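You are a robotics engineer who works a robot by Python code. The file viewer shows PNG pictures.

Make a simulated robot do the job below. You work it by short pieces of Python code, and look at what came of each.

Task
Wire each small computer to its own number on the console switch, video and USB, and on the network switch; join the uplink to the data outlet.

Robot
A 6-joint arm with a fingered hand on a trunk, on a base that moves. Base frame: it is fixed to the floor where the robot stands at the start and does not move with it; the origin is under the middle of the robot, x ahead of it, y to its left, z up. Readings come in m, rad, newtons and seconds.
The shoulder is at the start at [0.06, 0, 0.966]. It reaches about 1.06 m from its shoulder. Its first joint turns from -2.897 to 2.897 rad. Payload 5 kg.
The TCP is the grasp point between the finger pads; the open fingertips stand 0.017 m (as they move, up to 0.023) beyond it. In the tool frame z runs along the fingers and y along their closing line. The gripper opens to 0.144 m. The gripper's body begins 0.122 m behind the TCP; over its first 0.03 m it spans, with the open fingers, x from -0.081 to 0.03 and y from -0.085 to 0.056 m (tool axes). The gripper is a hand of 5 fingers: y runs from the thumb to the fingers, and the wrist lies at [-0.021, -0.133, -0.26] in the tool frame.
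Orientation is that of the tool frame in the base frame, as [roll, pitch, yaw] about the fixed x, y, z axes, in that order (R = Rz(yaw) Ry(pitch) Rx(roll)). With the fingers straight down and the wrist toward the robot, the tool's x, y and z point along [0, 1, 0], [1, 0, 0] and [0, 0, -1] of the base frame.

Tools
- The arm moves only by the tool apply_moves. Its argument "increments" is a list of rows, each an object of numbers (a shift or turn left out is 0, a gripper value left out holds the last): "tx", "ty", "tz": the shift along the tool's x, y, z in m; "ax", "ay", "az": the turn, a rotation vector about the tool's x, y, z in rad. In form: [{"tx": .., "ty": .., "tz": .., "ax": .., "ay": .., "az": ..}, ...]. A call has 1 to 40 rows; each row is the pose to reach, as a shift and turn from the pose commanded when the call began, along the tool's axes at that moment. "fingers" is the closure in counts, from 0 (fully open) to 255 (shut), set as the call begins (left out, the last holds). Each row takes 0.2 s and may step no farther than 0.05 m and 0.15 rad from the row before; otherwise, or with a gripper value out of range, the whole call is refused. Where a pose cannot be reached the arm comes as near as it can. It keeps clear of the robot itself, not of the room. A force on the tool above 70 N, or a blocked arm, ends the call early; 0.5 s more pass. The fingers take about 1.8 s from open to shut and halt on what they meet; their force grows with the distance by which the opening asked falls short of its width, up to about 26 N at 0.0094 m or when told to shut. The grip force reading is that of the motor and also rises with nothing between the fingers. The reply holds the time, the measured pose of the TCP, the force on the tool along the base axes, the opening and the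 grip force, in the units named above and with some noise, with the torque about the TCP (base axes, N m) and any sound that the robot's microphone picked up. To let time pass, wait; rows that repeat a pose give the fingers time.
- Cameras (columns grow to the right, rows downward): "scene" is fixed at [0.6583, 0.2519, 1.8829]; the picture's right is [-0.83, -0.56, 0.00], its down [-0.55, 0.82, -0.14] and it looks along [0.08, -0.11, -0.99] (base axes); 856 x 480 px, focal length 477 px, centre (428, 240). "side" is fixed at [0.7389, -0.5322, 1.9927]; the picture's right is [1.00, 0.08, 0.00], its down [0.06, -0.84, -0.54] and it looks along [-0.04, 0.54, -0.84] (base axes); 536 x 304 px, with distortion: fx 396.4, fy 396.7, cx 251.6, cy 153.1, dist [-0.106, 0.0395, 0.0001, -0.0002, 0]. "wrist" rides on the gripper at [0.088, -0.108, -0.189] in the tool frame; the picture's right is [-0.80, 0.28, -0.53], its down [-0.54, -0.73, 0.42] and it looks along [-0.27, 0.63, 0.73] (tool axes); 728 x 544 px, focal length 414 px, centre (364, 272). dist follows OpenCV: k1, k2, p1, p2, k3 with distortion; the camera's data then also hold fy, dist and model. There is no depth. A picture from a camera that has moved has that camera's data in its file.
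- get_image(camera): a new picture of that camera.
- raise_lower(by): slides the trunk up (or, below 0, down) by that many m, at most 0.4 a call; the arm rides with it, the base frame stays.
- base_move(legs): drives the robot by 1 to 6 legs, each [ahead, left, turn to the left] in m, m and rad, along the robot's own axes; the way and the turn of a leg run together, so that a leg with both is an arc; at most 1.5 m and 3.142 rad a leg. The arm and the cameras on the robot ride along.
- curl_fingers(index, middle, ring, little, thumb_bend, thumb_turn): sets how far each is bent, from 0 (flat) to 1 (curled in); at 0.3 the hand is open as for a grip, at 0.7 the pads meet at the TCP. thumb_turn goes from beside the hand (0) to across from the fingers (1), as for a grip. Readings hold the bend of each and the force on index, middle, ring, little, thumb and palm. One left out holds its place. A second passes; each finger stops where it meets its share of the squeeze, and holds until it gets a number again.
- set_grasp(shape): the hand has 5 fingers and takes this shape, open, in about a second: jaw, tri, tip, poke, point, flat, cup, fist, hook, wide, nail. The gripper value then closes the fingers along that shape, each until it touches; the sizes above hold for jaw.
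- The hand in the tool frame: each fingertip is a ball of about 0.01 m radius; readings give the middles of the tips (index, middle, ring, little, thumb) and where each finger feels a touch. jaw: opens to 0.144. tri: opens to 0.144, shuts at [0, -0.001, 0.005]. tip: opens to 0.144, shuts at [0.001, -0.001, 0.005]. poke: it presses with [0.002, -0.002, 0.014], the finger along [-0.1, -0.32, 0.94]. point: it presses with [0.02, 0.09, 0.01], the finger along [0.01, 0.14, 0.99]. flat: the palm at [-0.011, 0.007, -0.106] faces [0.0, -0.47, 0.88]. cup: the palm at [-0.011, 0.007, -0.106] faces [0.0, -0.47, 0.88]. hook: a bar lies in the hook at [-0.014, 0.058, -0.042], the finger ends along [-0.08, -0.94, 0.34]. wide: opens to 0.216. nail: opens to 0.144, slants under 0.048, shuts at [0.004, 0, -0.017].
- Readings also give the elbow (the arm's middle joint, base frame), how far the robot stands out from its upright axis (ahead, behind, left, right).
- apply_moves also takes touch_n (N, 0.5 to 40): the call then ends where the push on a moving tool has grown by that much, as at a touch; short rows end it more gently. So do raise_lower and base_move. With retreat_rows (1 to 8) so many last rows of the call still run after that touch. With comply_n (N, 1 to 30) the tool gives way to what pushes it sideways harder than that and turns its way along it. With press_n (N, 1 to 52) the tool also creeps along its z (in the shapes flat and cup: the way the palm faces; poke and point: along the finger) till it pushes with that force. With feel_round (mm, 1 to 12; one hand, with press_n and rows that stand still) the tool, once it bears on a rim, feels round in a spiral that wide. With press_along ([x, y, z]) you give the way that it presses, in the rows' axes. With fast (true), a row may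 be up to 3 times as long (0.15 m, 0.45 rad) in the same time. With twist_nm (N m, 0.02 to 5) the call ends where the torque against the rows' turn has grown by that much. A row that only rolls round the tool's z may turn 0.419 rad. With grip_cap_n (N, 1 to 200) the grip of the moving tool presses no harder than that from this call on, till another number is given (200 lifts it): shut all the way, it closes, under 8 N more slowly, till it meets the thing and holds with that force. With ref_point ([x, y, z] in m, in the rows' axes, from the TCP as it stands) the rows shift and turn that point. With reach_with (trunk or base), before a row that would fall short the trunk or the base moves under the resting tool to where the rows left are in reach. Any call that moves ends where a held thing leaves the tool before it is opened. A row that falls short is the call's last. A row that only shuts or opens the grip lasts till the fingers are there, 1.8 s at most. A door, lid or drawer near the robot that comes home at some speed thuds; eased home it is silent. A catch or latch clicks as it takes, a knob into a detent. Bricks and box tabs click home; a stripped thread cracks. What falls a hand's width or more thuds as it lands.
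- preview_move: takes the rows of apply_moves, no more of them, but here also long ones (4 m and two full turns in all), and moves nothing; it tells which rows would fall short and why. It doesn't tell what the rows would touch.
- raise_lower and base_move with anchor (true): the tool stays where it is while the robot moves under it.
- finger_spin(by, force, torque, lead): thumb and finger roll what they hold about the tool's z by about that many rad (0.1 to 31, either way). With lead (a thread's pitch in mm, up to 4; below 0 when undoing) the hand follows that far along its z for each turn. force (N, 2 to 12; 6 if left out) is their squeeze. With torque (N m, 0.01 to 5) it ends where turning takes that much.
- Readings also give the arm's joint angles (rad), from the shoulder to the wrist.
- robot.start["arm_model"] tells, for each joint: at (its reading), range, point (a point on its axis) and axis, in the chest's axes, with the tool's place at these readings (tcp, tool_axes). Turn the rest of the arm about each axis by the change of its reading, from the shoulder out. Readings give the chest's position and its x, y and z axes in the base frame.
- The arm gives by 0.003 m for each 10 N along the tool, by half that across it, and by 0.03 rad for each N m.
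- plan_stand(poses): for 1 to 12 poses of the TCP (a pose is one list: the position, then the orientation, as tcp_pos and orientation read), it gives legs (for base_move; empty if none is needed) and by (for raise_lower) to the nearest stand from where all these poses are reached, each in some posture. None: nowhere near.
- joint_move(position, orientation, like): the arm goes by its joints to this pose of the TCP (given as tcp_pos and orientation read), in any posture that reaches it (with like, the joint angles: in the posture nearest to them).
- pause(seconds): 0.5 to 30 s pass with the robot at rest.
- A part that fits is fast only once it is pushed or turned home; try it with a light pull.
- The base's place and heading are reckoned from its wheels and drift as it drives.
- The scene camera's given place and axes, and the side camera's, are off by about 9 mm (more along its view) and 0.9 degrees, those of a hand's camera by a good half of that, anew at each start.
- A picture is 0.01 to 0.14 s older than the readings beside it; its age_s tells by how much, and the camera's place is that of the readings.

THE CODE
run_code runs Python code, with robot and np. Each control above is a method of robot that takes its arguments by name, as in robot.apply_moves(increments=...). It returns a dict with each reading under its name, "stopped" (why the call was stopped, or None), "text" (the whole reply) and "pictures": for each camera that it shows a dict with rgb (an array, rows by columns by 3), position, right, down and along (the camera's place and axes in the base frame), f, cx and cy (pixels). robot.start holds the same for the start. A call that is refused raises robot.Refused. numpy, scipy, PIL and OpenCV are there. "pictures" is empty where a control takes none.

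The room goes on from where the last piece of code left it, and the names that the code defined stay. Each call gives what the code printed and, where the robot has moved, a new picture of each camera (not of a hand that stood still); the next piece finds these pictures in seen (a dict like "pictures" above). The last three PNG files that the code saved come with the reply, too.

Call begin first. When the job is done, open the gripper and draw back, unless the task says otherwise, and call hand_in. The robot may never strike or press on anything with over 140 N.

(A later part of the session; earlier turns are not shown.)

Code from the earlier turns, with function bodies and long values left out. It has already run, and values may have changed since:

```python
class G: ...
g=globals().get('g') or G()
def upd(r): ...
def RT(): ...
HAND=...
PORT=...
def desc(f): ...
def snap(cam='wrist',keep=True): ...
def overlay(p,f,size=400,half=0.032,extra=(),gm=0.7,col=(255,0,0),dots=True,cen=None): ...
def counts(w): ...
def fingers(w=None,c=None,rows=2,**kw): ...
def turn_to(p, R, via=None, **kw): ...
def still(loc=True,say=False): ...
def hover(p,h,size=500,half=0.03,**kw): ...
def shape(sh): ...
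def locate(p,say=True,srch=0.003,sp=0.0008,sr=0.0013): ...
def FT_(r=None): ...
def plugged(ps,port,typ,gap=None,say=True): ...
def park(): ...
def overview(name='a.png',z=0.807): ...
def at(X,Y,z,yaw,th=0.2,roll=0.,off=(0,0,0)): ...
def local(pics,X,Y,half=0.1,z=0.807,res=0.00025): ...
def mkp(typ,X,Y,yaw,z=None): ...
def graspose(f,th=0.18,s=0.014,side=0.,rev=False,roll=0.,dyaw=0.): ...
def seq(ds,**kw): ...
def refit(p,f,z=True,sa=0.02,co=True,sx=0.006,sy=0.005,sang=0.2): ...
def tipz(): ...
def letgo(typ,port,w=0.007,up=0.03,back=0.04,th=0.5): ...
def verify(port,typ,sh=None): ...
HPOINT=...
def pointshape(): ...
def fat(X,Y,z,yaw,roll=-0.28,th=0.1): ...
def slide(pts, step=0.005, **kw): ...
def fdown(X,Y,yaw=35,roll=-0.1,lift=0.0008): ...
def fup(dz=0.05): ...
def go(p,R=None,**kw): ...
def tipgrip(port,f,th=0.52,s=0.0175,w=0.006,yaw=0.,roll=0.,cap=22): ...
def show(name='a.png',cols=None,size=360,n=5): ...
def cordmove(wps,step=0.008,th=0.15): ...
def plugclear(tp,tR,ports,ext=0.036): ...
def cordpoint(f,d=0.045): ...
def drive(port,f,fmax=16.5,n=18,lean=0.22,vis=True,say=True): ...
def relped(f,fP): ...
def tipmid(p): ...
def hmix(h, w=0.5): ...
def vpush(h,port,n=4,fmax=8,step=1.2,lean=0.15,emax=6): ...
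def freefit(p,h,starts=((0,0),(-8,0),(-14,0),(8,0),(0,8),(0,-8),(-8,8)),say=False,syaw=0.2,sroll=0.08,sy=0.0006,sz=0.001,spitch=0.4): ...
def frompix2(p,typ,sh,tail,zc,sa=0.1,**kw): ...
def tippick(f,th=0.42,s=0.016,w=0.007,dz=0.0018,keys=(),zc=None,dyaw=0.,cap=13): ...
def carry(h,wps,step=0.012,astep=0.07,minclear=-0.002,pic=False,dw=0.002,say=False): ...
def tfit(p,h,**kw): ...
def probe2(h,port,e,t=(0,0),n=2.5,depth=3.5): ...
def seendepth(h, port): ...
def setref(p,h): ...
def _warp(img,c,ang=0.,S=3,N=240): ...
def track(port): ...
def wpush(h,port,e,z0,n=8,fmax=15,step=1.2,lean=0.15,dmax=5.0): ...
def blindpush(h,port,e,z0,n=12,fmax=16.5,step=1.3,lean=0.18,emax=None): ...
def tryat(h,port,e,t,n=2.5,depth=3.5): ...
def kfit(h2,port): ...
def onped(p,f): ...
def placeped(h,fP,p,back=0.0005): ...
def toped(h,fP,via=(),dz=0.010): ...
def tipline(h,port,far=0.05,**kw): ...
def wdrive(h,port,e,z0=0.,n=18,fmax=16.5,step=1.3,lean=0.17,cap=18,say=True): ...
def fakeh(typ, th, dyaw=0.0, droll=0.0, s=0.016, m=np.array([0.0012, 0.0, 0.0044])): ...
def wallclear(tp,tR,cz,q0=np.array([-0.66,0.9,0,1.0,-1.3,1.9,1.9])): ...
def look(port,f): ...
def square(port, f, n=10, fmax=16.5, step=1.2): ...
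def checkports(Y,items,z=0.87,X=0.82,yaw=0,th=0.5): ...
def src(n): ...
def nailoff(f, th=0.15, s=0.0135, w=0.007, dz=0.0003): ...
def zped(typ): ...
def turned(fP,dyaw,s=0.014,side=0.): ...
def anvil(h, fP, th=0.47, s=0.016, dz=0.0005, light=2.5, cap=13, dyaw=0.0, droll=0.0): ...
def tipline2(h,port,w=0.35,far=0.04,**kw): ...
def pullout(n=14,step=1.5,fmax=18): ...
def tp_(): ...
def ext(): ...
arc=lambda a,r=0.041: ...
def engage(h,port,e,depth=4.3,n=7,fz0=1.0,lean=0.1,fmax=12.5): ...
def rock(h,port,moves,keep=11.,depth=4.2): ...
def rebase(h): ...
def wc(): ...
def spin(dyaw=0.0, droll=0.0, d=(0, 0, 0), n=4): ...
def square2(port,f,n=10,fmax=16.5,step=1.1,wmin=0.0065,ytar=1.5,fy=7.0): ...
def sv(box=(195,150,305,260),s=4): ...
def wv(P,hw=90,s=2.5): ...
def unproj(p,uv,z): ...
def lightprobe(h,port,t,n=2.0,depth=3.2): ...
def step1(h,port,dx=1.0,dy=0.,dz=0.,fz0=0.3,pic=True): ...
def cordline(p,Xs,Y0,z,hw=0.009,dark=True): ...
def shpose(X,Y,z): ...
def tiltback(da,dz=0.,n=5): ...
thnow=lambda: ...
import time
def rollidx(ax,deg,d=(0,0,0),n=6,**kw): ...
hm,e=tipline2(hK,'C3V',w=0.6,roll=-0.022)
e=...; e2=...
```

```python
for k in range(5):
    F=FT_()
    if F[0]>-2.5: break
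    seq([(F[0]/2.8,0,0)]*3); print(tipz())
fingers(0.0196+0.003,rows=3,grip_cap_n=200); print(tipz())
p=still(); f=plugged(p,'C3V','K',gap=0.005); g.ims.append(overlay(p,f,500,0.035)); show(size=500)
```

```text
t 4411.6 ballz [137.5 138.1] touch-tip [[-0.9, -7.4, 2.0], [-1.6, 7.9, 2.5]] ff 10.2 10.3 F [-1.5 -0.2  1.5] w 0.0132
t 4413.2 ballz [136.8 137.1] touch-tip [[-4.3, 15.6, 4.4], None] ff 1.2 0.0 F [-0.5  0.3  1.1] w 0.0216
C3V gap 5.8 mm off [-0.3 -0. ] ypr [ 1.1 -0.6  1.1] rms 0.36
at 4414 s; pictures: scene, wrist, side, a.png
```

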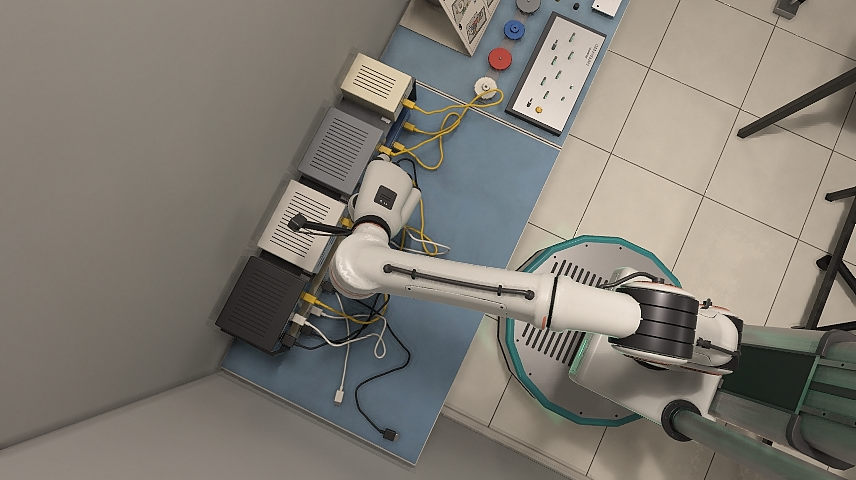

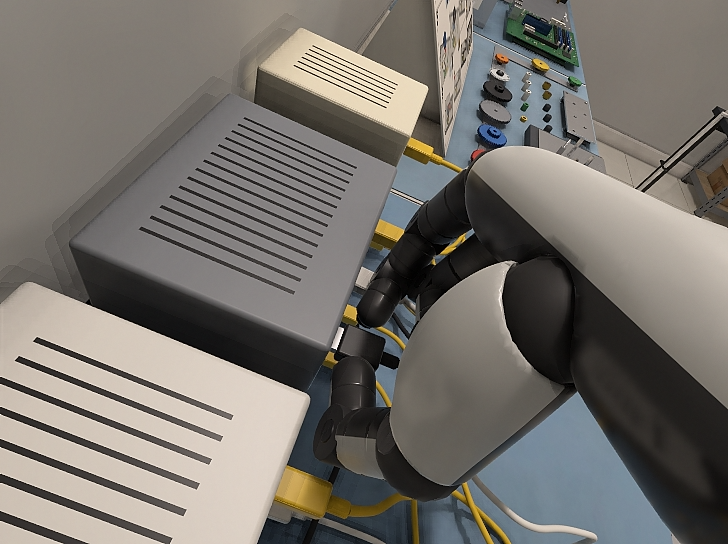

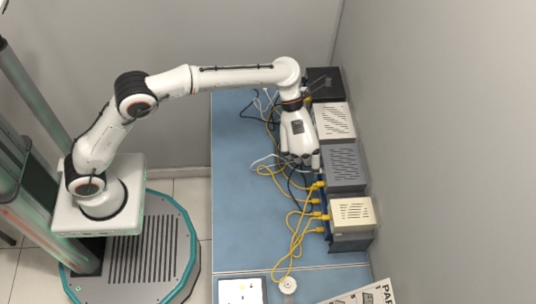

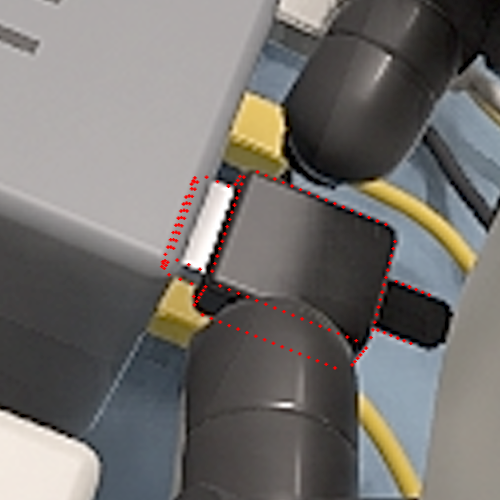

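```python
seq([(0,0,1.0)]*2,fingers=counts(0.027)); 
go(g.p+RT()@[-0.003,0,0.03],step=0.006,minclear=-0.02,say=False,hold=0)
go(g.p+RT()@[-0.04,0,0.015],step=0.01,minclear=-0.02,say=False,hold=0); shape('tip')
y,z=PORT['C3V']; go(*at(0.845,y+0.012,z+0.034,0,th=0.5),step=0.01,minclear=0.0,say=False); p=still(); f=plugged(p,'C3V','K',gap=0.0058); g.ims.append(overlay(p,f,400,0.035))
assert 0.004<f['gap']<0.0072
f=tipgrip('C3V',f,cap=20); f=look('C3V',f); g.ims.append(overlay(g.lastp,f,400,0.035)); show(size=400)
```

```text
C3V gap 5.1 mm off [-0.  -0.1] ypr [0.5 0.5 0.1] rms 0.17
  pinch err [0.3 0.7 1. ] F [-0.1 -0.1 -0.1] [0.1, 0.0, 0.0, 0.1, 0.1, 0.0]
C3V gap 5.5 mm off [-0.1 -0.1] ypr [0.3 1.1 0.4] rms 0.14
  shut t 4432.3 ballz [130.  132.1] touch-tip [[0.0, -5.0, -2.1], [-0.1, 8.8, 1.0]] ff 18.2 18.3 F [-0.1 -0.4 -0. ] w 0.0145
   gap 5.7 ypr [2. 2. 1.] F [-0.1 -0.4 -0. ] Tz 0.01 18.2 18.3
at 4432 s; pictures: scene, wrist, side, a.png
```

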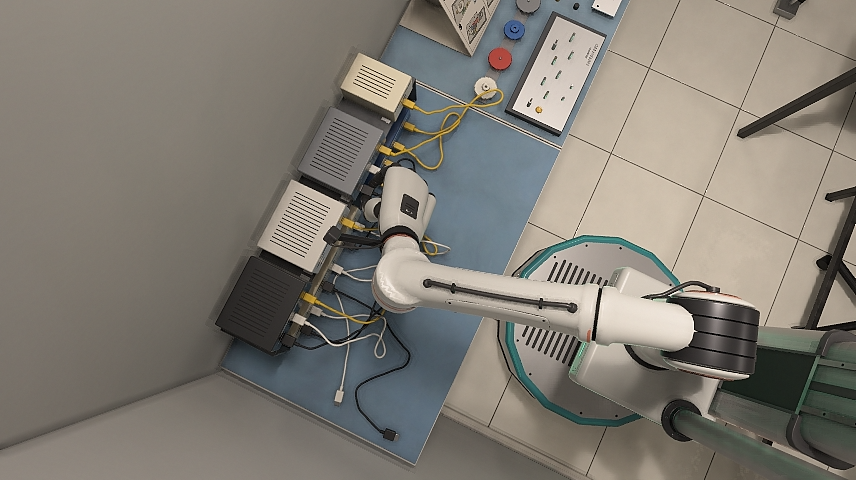

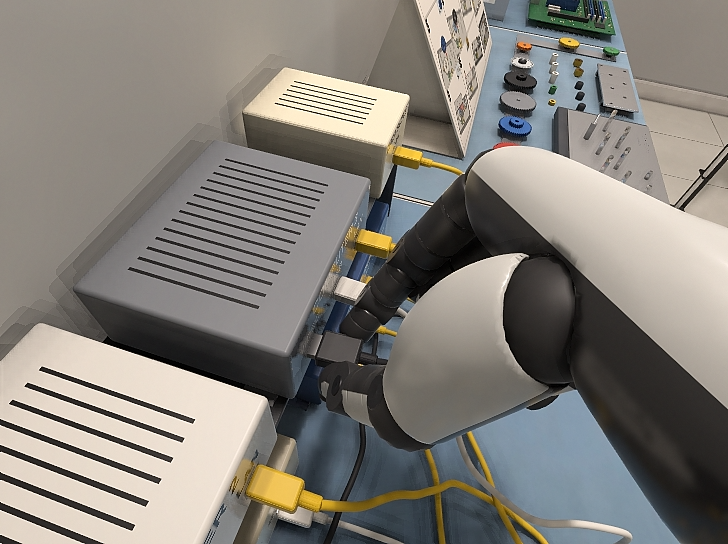

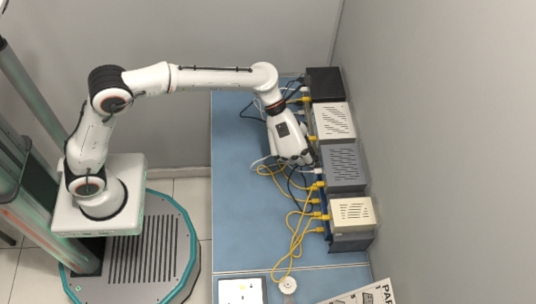

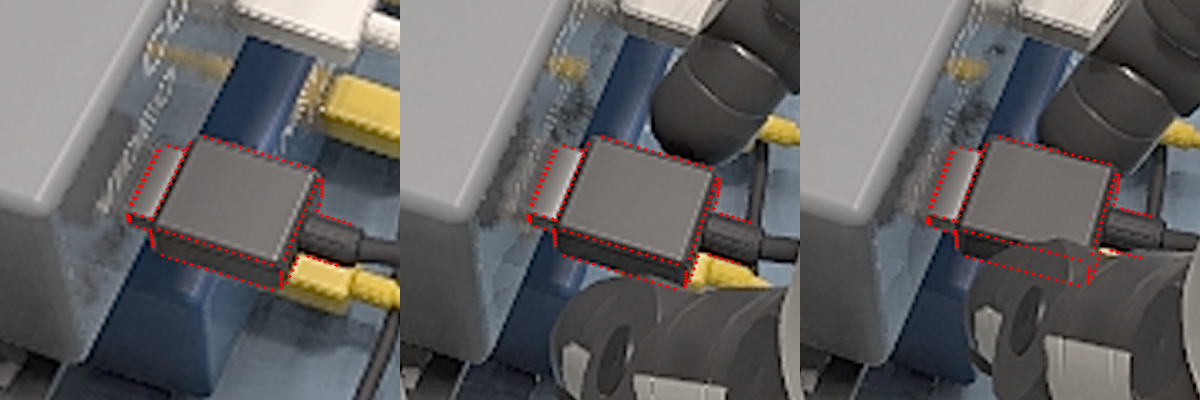

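```python
f=square('C3V',f,n=16); g.ims.append(overlay(g.lastp,f,400,0.035)); show(size=400)
```

```text
gap 5.7 ypr [2. 2. 1.] F [-2.4 -1.   0.5] Tz -0.05 19.1 18.2 
   gap 5.6 ypr [2. 2. 1.] F [-2.5 -2.1  0.5] Tz -0.06 20.1 18.1 
   gap 5.6 ypr [1. 2. 1.] F [-5.6 -1.9  0.4] Tz -0.06 20.5 18.5 
   gap 5.5 ypr [2. 2. 1.] F [-8.3 -2.  -0. ] Tz -0.09 20.5 18.6 
   gap 5.2 ypr [3. 3. 1.] F [-10.8  -2.6   0.3] Tz -0.08 20.9 18.7 
   gap 5.0 ypr [2. 3. 1.] F [-12.   -3.9   0.2] Tz -0.10 21.3 18.1 
   gap 4.6 ypr [1. 3. 1.] F [-14.5  -4.7   0.5] Tz -0.14 21.8 17.3 
   gap 5.4 ypr [1. 2. 1.] F [-12.2  -3.8  -0.6] Tz -0.06 21.5 17.3 
   gap 6.8 ypr [ 0. -1.  2.] F [-11.6  -4.9  -0.2] Tz -0.14 21.7 17.1 ['heard: snap']
   gap 7.9 ypr [ 0. -1.  2.] F [-13.7  -3.9  -0.6] Tz -0.14 20.8 17.2 
   gap 9.1 ypr [-1. -2.  0.] F [-16.7  -3.9  -0.3] Tz -0.11 21.1 17.3 
   gap 10.3 ypr [-0. -2.  0.] F [-16.8  -3.7   0.1] Tz -0.16 21.1 17.2 
   gap 11.4 ypr [-0. -2.  1.] F [-16.9  -4.1  -0.1] Tz -0.13 21.1 17.2 
   gap 12.6 ypr [-0. -1.  0.] F [-15.4  -3.4   0.3] Tz -0.14 21.2 17.6 
   gap 13.7 ypr [-0. -1.  0.] F [-16.6  -2.4  -0.1] Tz -0.22 20.6 18.7 
   gap 14.6 ypr [-1. -1. -0.] F [-14.4  -1.5  -0. ] Tz -0.15 20.2 18.1
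at 4447 s; pictures: scene, wrist, side, a.png
```

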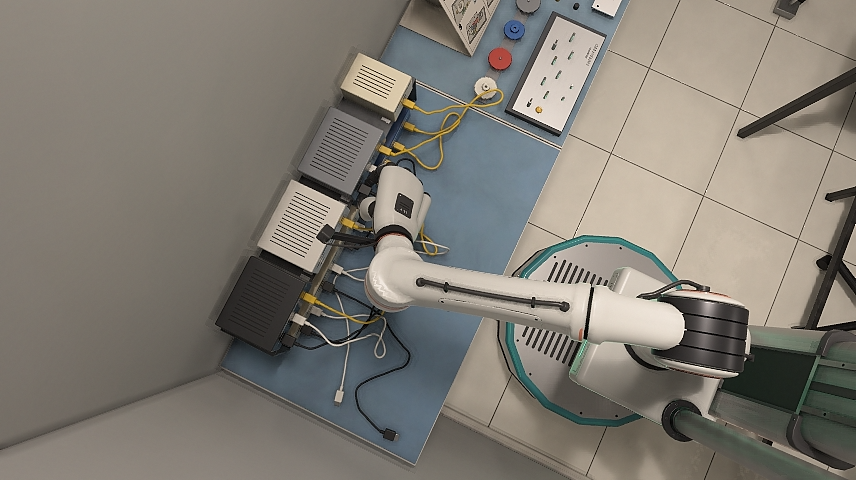

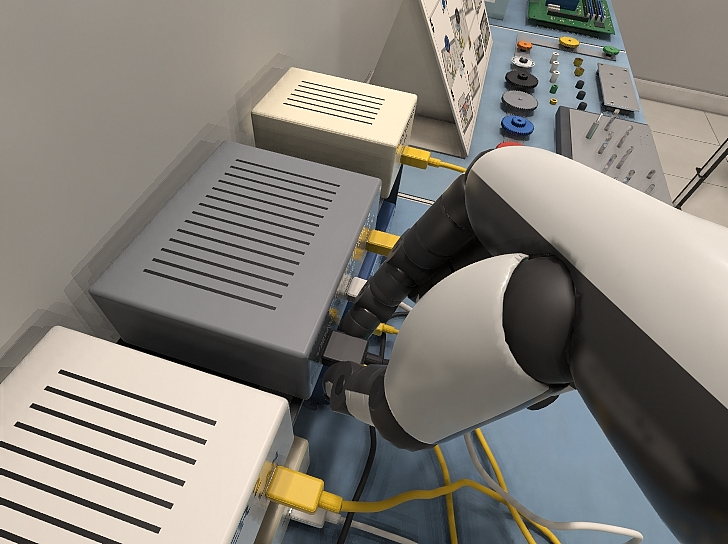

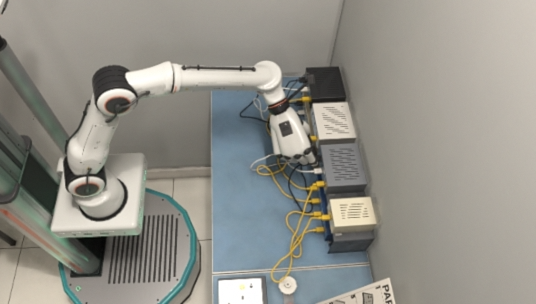

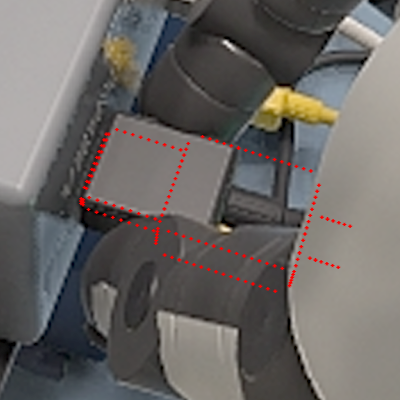

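```python
letgo('K','C3V',w=0.007)
f=verify('C3V','K'); p=snap(keep=False); locate(p,say=False); g.ims.append(overlay(p,f,500,0.035,dots=False)); fl=plugged(p,'C3U','W'); g.ims.append(overlay(p,fl,500,0.035))
show(size=500)
```

```text
C3V gap -0.2 mm off [0.1 0. ] ypr [ 0.8 -1.   0.9] rms 0.15
C3U gap -0.0 mm off [-0.1  0. ] ypr [-0.9 -3.   1.3] rms 0.32
at 4453 s; pictures: scene, wrist, side, a.png
```

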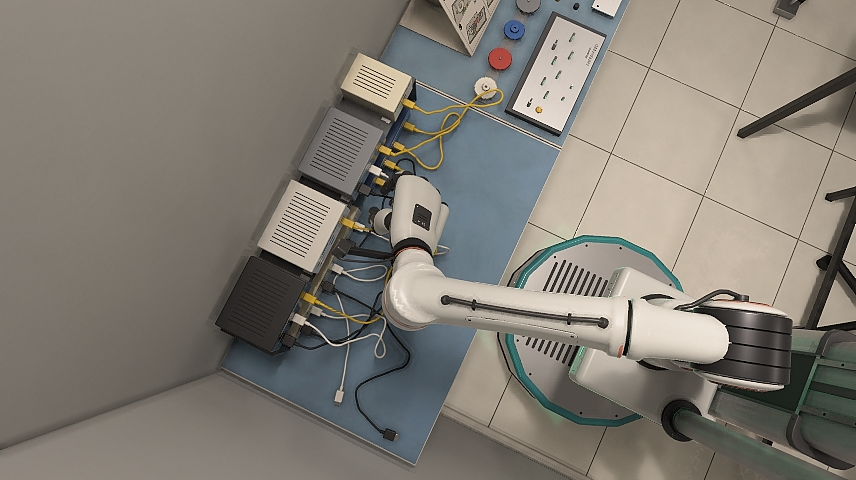

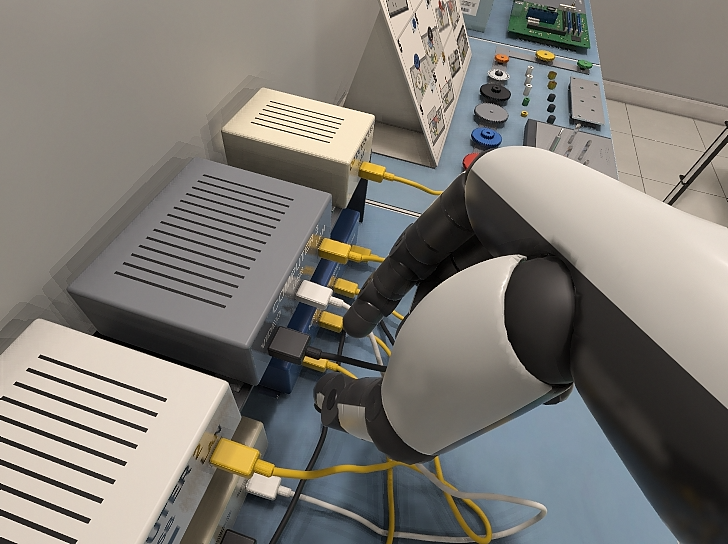

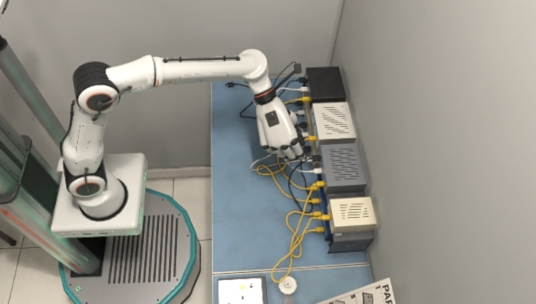

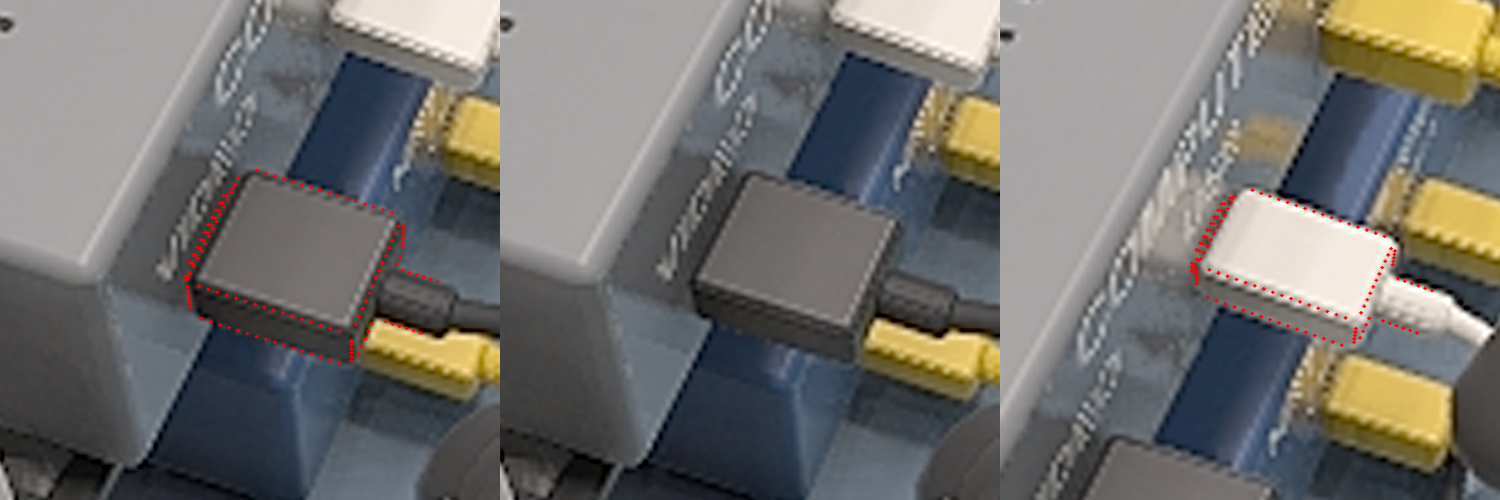

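```python
go(g.p+RT()@[-0.04,0,0.06],say=False); park(); ps=overview('o.png'); print(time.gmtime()[3:5])
for n in ['pointshape','fdown','slide','fup','wallclear','trunk_for']: print(src(n))
```

```text
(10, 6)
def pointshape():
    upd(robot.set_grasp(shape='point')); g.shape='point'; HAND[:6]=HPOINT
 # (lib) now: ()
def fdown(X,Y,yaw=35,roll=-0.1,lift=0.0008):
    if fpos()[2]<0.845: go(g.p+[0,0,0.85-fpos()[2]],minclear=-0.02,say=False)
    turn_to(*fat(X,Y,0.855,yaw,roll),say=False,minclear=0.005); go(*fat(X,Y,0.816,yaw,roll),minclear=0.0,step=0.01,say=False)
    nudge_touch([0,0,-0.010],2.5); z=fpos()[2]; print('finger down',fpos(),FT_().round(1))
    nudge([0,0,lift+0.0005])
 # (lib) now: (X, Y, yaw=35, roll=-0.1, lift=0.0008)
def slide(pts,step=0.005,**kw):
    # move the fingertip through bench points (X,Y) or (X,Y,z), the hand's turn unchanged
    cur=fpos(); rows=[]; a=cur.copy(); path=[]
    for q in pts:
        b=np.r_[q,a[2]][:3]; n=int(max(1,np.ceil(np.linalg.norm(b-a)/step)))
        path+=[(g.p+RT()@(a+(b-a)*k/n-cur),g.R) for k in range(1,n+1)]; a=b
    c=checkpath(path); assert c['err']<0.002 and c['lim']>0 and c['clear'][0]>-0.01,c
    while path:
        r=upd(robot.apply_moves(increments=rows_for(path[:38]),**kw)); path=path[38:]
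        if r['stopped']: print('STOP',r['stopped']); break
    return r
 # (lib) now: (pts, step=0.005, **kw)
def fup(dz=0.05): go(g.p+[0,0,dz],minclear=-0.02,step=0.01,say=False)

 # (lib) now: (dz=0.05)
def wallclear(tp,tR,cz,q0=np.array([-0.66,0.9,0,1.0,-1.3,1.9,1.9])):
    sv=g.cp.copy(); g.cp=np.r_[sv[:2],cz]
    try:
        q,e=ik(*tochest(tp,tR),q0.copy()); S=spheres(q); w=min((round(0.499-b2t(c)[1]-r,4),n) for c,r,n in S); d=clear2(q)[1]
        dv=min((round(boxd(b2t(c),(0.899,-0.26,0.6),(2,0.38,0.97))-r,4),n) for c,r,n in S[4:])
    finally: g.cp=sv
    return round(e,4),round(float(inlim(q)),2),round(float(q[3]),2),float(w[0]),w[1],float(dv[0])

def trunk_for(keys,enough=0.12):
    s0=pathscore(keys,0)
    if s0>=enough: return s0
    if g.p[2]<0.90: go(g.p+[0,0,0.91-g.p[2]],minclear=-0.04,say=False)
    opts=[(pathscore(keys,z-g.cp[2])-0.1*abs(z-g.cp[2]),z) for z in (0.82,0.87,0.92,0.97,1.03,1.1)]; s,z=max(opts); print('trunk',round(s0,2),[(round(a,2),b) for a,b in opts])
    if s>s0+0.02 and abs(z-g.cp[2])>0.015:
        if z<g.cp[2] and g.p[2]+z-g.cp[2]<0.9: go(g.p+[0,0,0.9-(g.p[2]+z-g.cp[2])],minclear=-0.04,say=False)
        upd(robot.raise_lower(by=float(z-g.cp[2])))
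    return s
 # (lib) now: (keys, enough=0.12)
at 4460 s; pictures: scene, wrist, side, o.png
```

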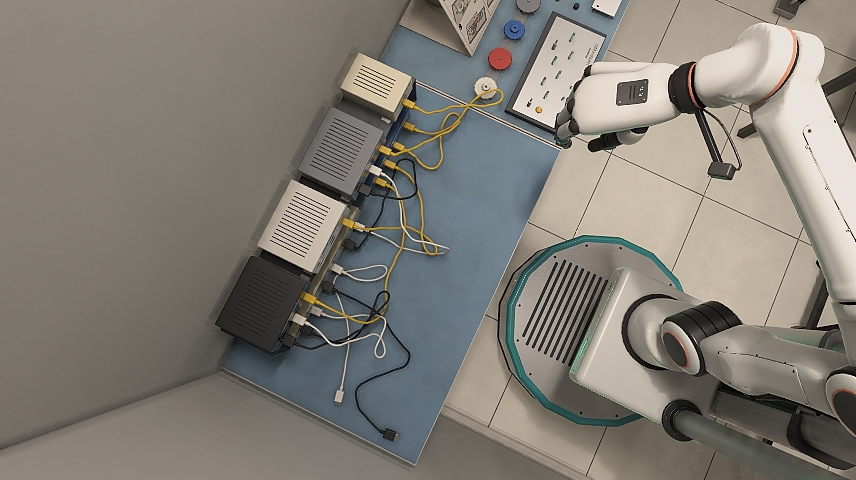

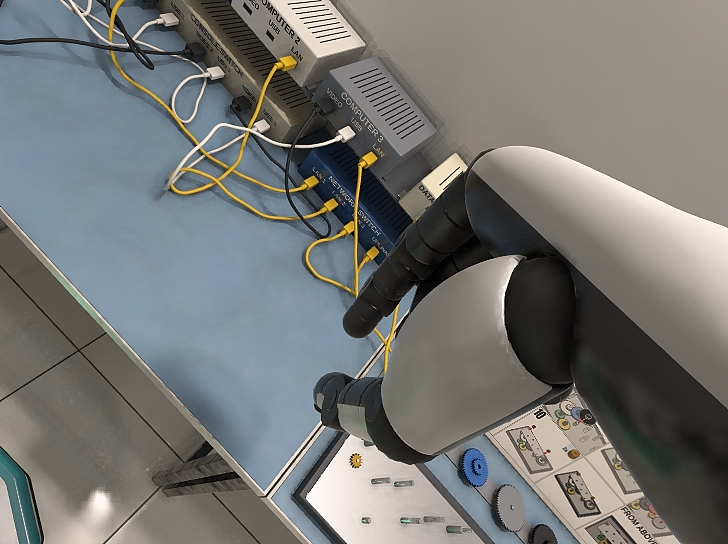

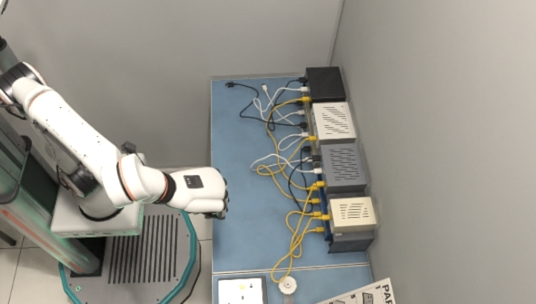

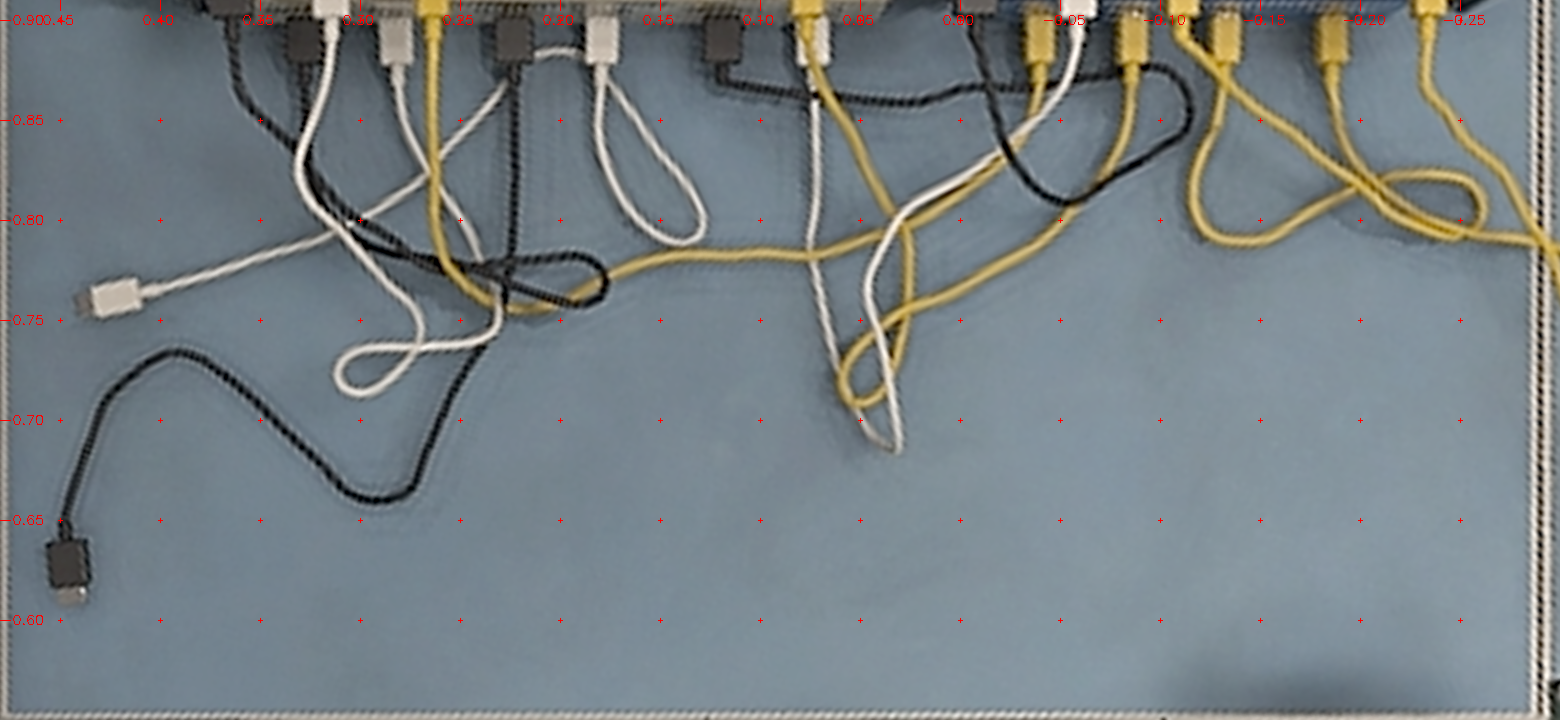

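```python
print(src('fat'),src('fpos'),src('pathscore'),src('turn_to'))
sv_=list(HAND); HAND[:6]=HPOINT
for cz in (0.87,0.95):
  for yw in (110,130,150):
    print(cz,yw,[wallclear(*fat(X,Y,0.812,yw,-0.1),cz) for X,Y in ((0.69,0.456),(0.66,0.36),(0.60,0.30))])
HAND[:]=sv_
```

```text
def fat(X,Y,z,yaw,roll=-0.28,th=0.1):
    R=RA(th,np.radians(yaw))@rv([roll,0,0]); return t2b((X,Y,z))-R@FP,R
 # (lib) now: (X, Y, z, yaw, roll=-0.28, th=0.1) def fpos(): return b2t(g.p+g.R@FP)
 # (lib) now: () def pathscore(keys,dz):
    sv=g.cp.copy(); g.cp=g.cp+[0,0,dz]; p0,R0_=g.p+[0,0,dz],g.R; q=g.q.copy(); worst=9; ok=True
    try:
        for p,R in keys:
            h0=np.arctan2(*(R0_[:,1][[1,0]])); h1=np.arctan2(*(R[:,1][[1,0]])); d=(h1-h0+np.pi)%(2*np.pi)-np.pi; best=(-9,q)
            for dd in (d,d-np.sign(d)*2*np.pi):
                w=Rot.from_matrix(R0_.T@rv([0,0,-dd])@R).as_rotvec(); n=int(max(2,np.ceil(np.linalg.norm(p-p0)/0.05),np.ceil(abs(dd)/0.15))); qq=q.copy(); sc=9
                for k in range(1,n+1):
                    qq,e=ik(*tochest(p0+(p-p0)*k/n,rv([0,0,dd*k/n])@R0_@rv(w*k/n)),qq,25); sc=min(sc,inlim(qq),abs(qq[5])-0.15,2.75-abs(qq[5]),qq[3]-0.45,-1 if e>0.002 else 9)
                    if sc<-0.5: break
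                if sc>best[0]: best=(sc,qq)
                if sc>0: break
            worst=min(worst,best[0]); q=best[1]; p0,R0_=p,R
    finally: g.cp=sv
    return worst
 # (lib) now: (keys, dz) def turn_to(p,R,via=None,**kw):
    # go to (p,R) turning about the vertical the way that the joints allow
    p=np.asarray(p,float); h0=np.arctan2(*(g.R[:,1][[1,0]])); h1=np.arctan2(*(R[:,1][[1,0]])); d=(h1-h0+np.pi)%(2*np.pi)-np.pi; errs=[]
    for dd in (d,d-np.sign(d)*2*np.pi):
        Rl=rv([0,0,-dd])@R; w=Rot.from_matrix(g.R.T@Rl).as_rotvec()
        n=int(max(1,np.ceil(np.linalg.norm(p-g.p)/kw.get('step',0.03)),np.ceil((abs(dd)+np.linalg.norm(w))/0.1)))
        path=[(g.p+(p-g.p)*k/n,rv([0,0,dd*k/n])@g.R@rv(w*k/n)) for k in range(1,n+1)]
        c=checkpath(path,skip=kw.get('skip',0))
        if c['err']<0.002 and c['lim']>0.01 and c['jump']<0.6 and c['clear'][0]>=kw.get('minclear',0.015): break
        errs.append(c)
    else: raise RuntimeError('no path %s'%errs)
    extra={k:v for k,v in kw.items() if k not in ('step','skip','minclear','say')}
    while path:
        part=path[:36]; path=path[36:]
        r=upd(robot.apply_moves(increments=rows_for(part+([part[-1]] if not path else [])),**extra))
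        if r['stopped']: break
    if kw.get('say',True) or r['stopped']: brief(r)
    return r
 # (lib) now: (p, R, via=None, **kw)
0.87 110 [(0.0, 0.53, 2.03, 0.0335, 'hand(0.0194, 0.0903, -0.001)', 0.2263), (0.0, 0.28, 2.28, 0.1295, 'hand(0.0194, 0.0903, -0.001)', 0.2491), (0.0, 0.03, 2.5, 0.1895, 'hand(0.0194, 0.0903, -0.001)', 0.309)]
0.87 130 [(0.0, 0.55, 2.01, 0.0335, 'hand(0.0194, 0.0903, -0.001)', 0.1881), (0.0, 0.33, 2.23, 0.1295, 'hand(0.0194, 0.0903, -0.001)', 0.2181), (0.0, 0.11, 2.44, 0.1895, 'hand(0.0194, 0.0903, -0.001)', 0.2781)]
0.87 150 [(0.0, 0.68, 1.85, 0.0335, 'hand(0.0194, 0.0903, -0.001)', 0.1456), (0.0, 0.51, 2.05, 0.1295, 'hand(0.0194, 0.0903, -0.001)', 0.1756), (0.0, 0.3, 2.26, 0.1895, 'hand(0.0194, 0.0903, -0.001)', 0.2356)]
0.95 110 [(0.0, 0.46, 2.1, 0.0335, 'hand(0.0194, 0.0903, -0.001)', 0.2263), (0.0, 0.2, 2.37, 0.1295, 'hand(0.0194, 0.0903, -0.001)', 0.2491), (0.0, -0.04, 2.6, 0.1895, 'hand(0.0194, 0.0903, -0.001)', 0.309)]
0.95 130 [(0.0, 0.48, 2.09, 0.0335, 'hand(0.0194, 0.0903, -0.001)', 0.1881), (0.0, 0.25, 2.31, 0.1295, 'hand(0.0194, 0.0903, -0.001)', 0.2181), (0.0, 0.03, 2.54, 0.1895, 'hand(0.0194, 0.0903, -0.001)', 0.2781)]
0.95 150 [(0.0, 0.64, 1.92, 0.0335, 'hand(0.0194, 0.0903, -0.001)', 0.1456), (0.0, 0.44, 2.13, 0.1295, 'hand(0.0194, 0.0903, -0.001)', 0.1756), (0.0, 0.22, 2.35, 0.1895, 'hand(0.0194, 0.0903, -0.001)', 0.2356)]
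at 4460 s; pictures: none, as the robot has not moved
```

```python
upd(robot.raise_lower(by=float(0.87-g.cp[2])))
pointshape()
turn_to(*fat(0.68,0.10,1.02,112,-0.1),say=False); turn_to(*fat(0.67,0.36,0.96,112,-0.1),say=False)
fdown(0.722,0.442,yaw=112); p=still(); g.ims=[local([p],0.68,0.40,0.10,res=0.0004)]
slide([(0.665,0.39)]); p=still(); g.ims.append(local([p],0.68,0.40,0.10,res=0.0004)); show(size=500)
```

```text
finger down [0.7231 0.4416 0.8094] [-1.3  0.3  1.3]
at 4480 s; pictures: scene, wrist, side, a.png
```

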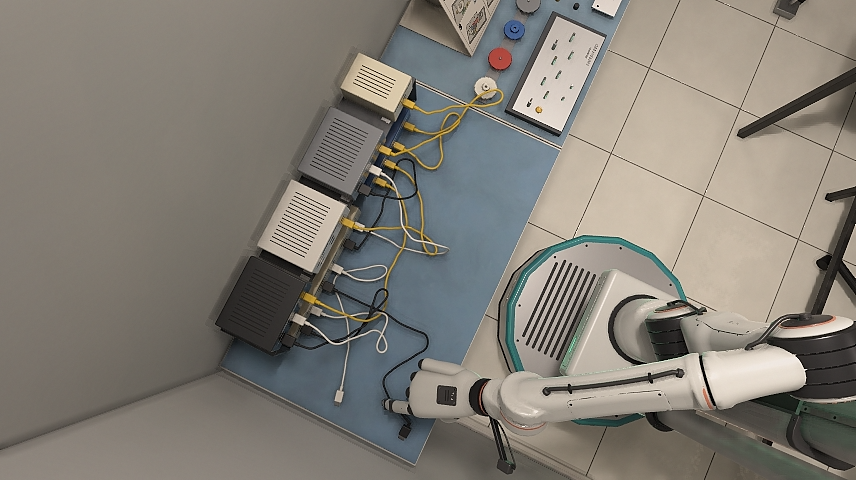

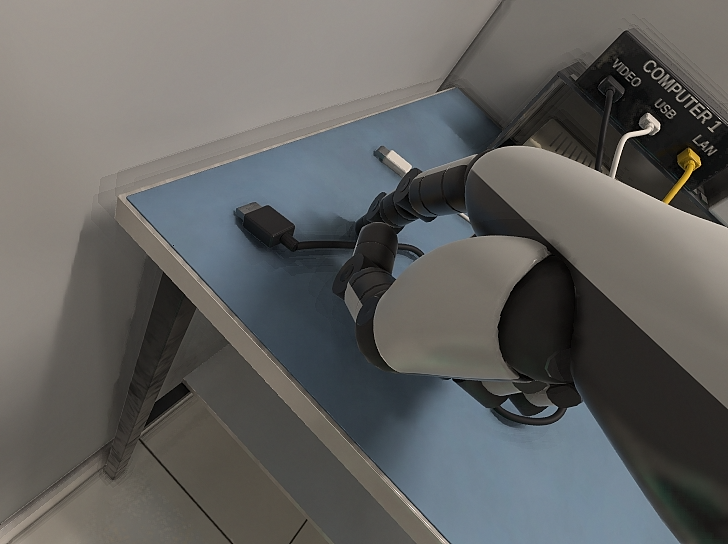

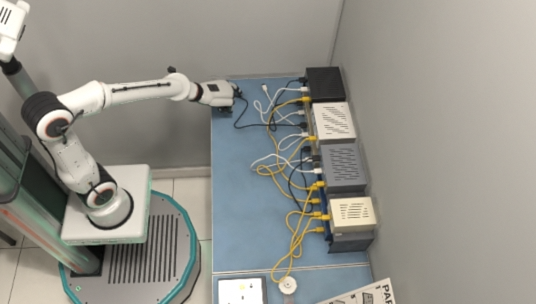

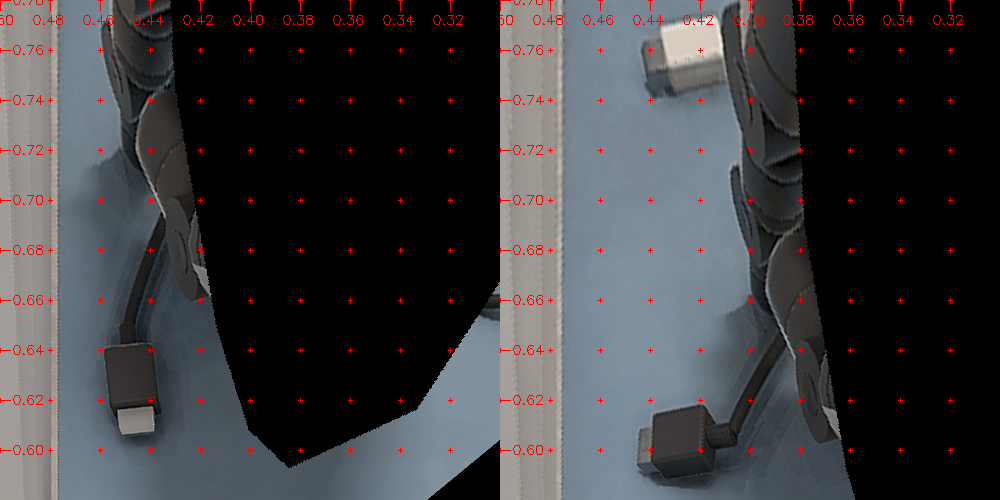

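```python
slide([(0.668,0.375),(0.662,0.345)]); p=still(); g.ims.append(local([p],0.66,0.36,0.12,res=0.0004)); show(size=600)
```

```text
at 4484 s; pictures: scene, wrist, side, a.png
```

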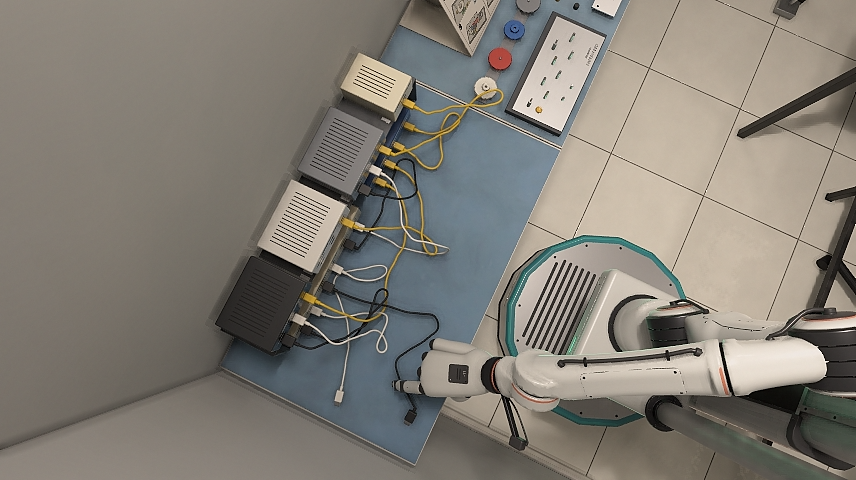

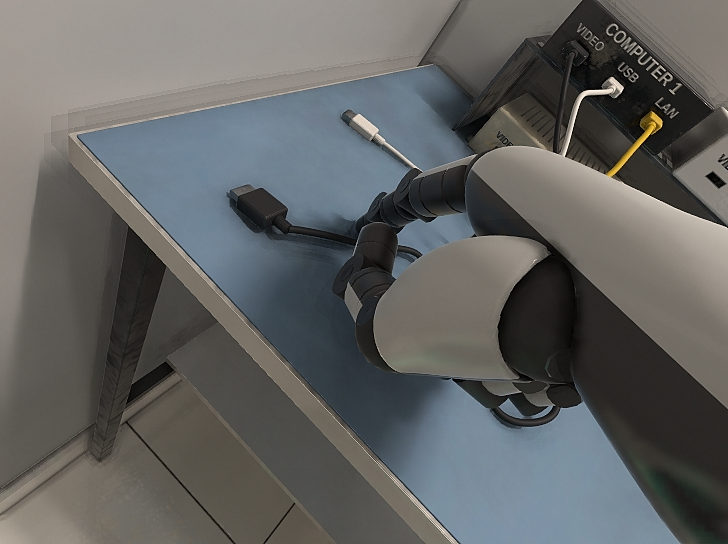

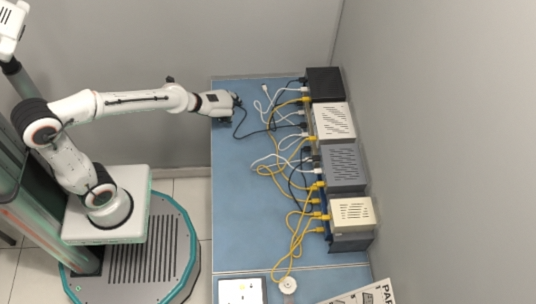

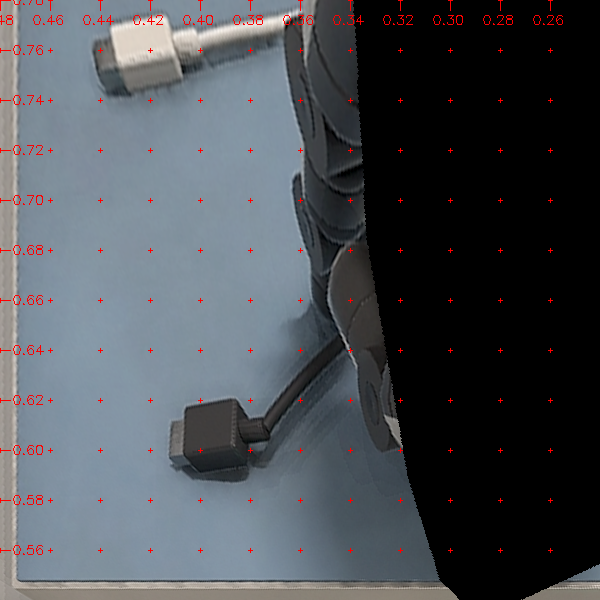

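```python
slide([(0.678,0.362)]); fup(0.07); p=still(); g.ims.append(local([p],0.68,0.36,0.12,res=0.0004)); show(size=600)
c=unproj(p,(0,0),0.806)
fK=refit(p,mkp('K',0.604,0.406,97),sx=0.012,sy=0.012,sang=0.4); print(desc(fK)); fW=refit(p,mkp('W',0.76,0.435,104)); print(desc(fW))
g.ims=[overlay(p,fK,400,0.04),overlay(p,fW,400,0.04)]; show('b.png',size=400)
```

```text
K pos [0.6051 0.4023 0.8059] yaw/pitch/roll [84.6  0.1  0.2] n 1 rms 0.05 sd [0.25 0.22 0.29]
W pos [0.7603 0.4342 0.8047] yaw/pitch/roll [102.6  -0.2   0.2] n 1 rms 0.26 sd [0.43 0.31 0.29]
at 4487 s; pictures: scene, wrist, side, a.png, b.png
```

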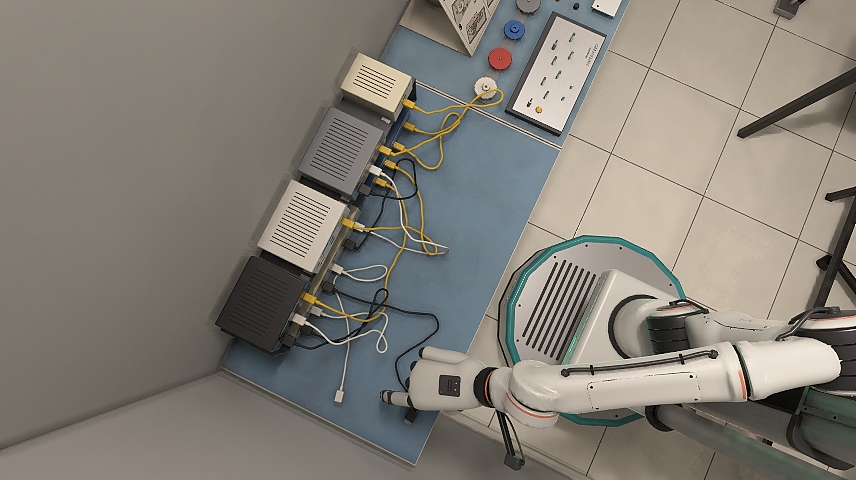

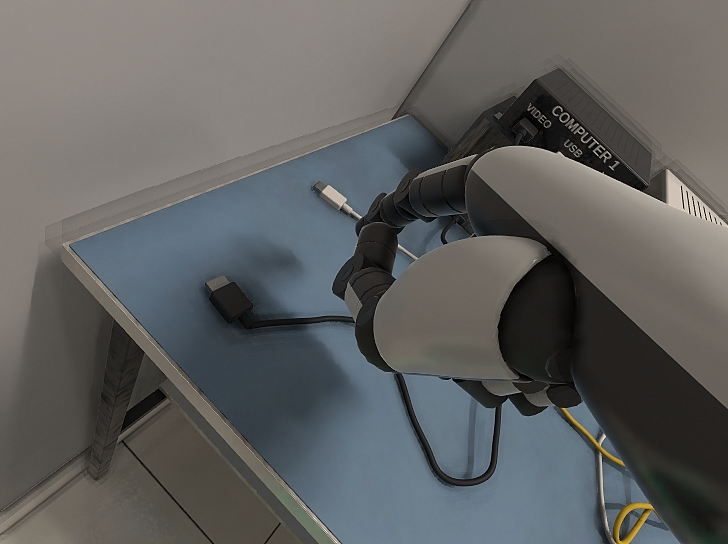

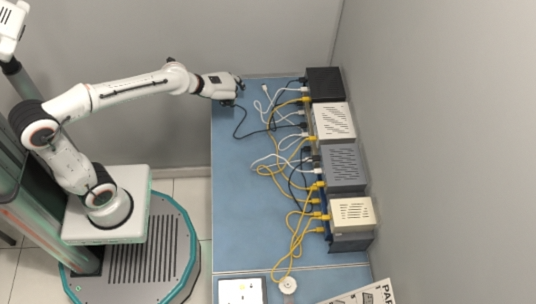

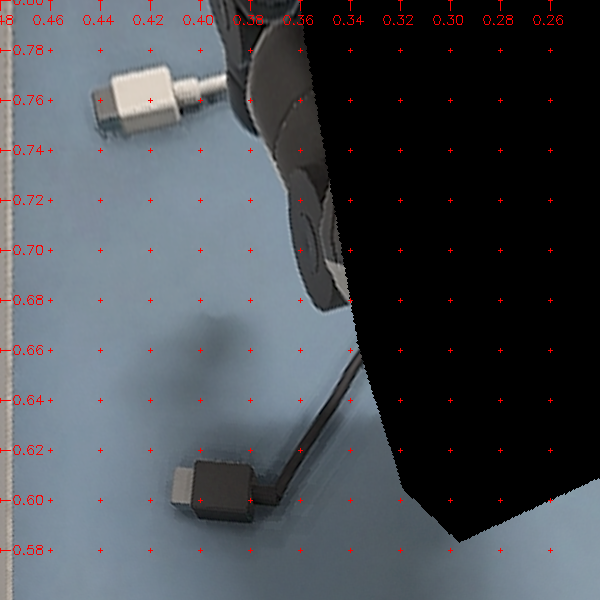

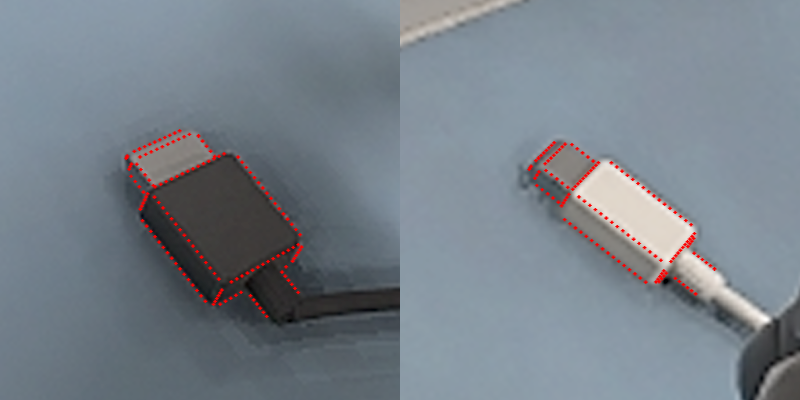

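```python
shape('nail'); g.pinh=0.0097
R_=mkp('K',0.655,0.412,138)
for cz in (0.80,0.87):
    for nm,ff,th in (('K',fK,0.32),('R',R_,0.32),('W',fW,0.3)):
        tp,tR=graspose(ff,th,0.0155); print(cz,nm,wallclear(tp,tR,cz),wallclear(tp+[0,0,0.05],tR,cz)[:3])
print(g.r['trunk travel left (down, up)'])
```

```text
0.8 K (0.0, 0.42, 2.0, 0.0498, 'hand(0.088, -0.115, -0.197)', 0.2208) (0.0, 0.38, 1.91)
0.8 R (0.0, 0.73, 1.62, 0.043, 'hand(0.007, 0.06, -0.055)', 0.1233) (0.0, 0.7, 1.53)
0.8 W (0.0, 0.82, 1.49, 0.0499, 'hand(0.088, -0.115, -0.197)', 0.0719) (0.0, 0.8, 1.4)
0.87 K (0.0, 0.47, 2.1, 0.0498, 'hand(0.088, -0.115, -0.197)', 0.2208) (0.0, 0.44, 2.03)
0.87 R (0.0, 0.79, 1.72, 0.043, 'hand(0.007, 0.06, -0.055)', 0.1233) (0.0, 0.74, 1.65)
0.87 W (0.0, 0.87, 1.59, 0.0499, 'hand(0.088, -0.115, -0.197)', 0.0719) (0.0, 0.83, 1.52)
[-0.279, 0.311]
at 4488 s; pictures: scene, wrist, side
```

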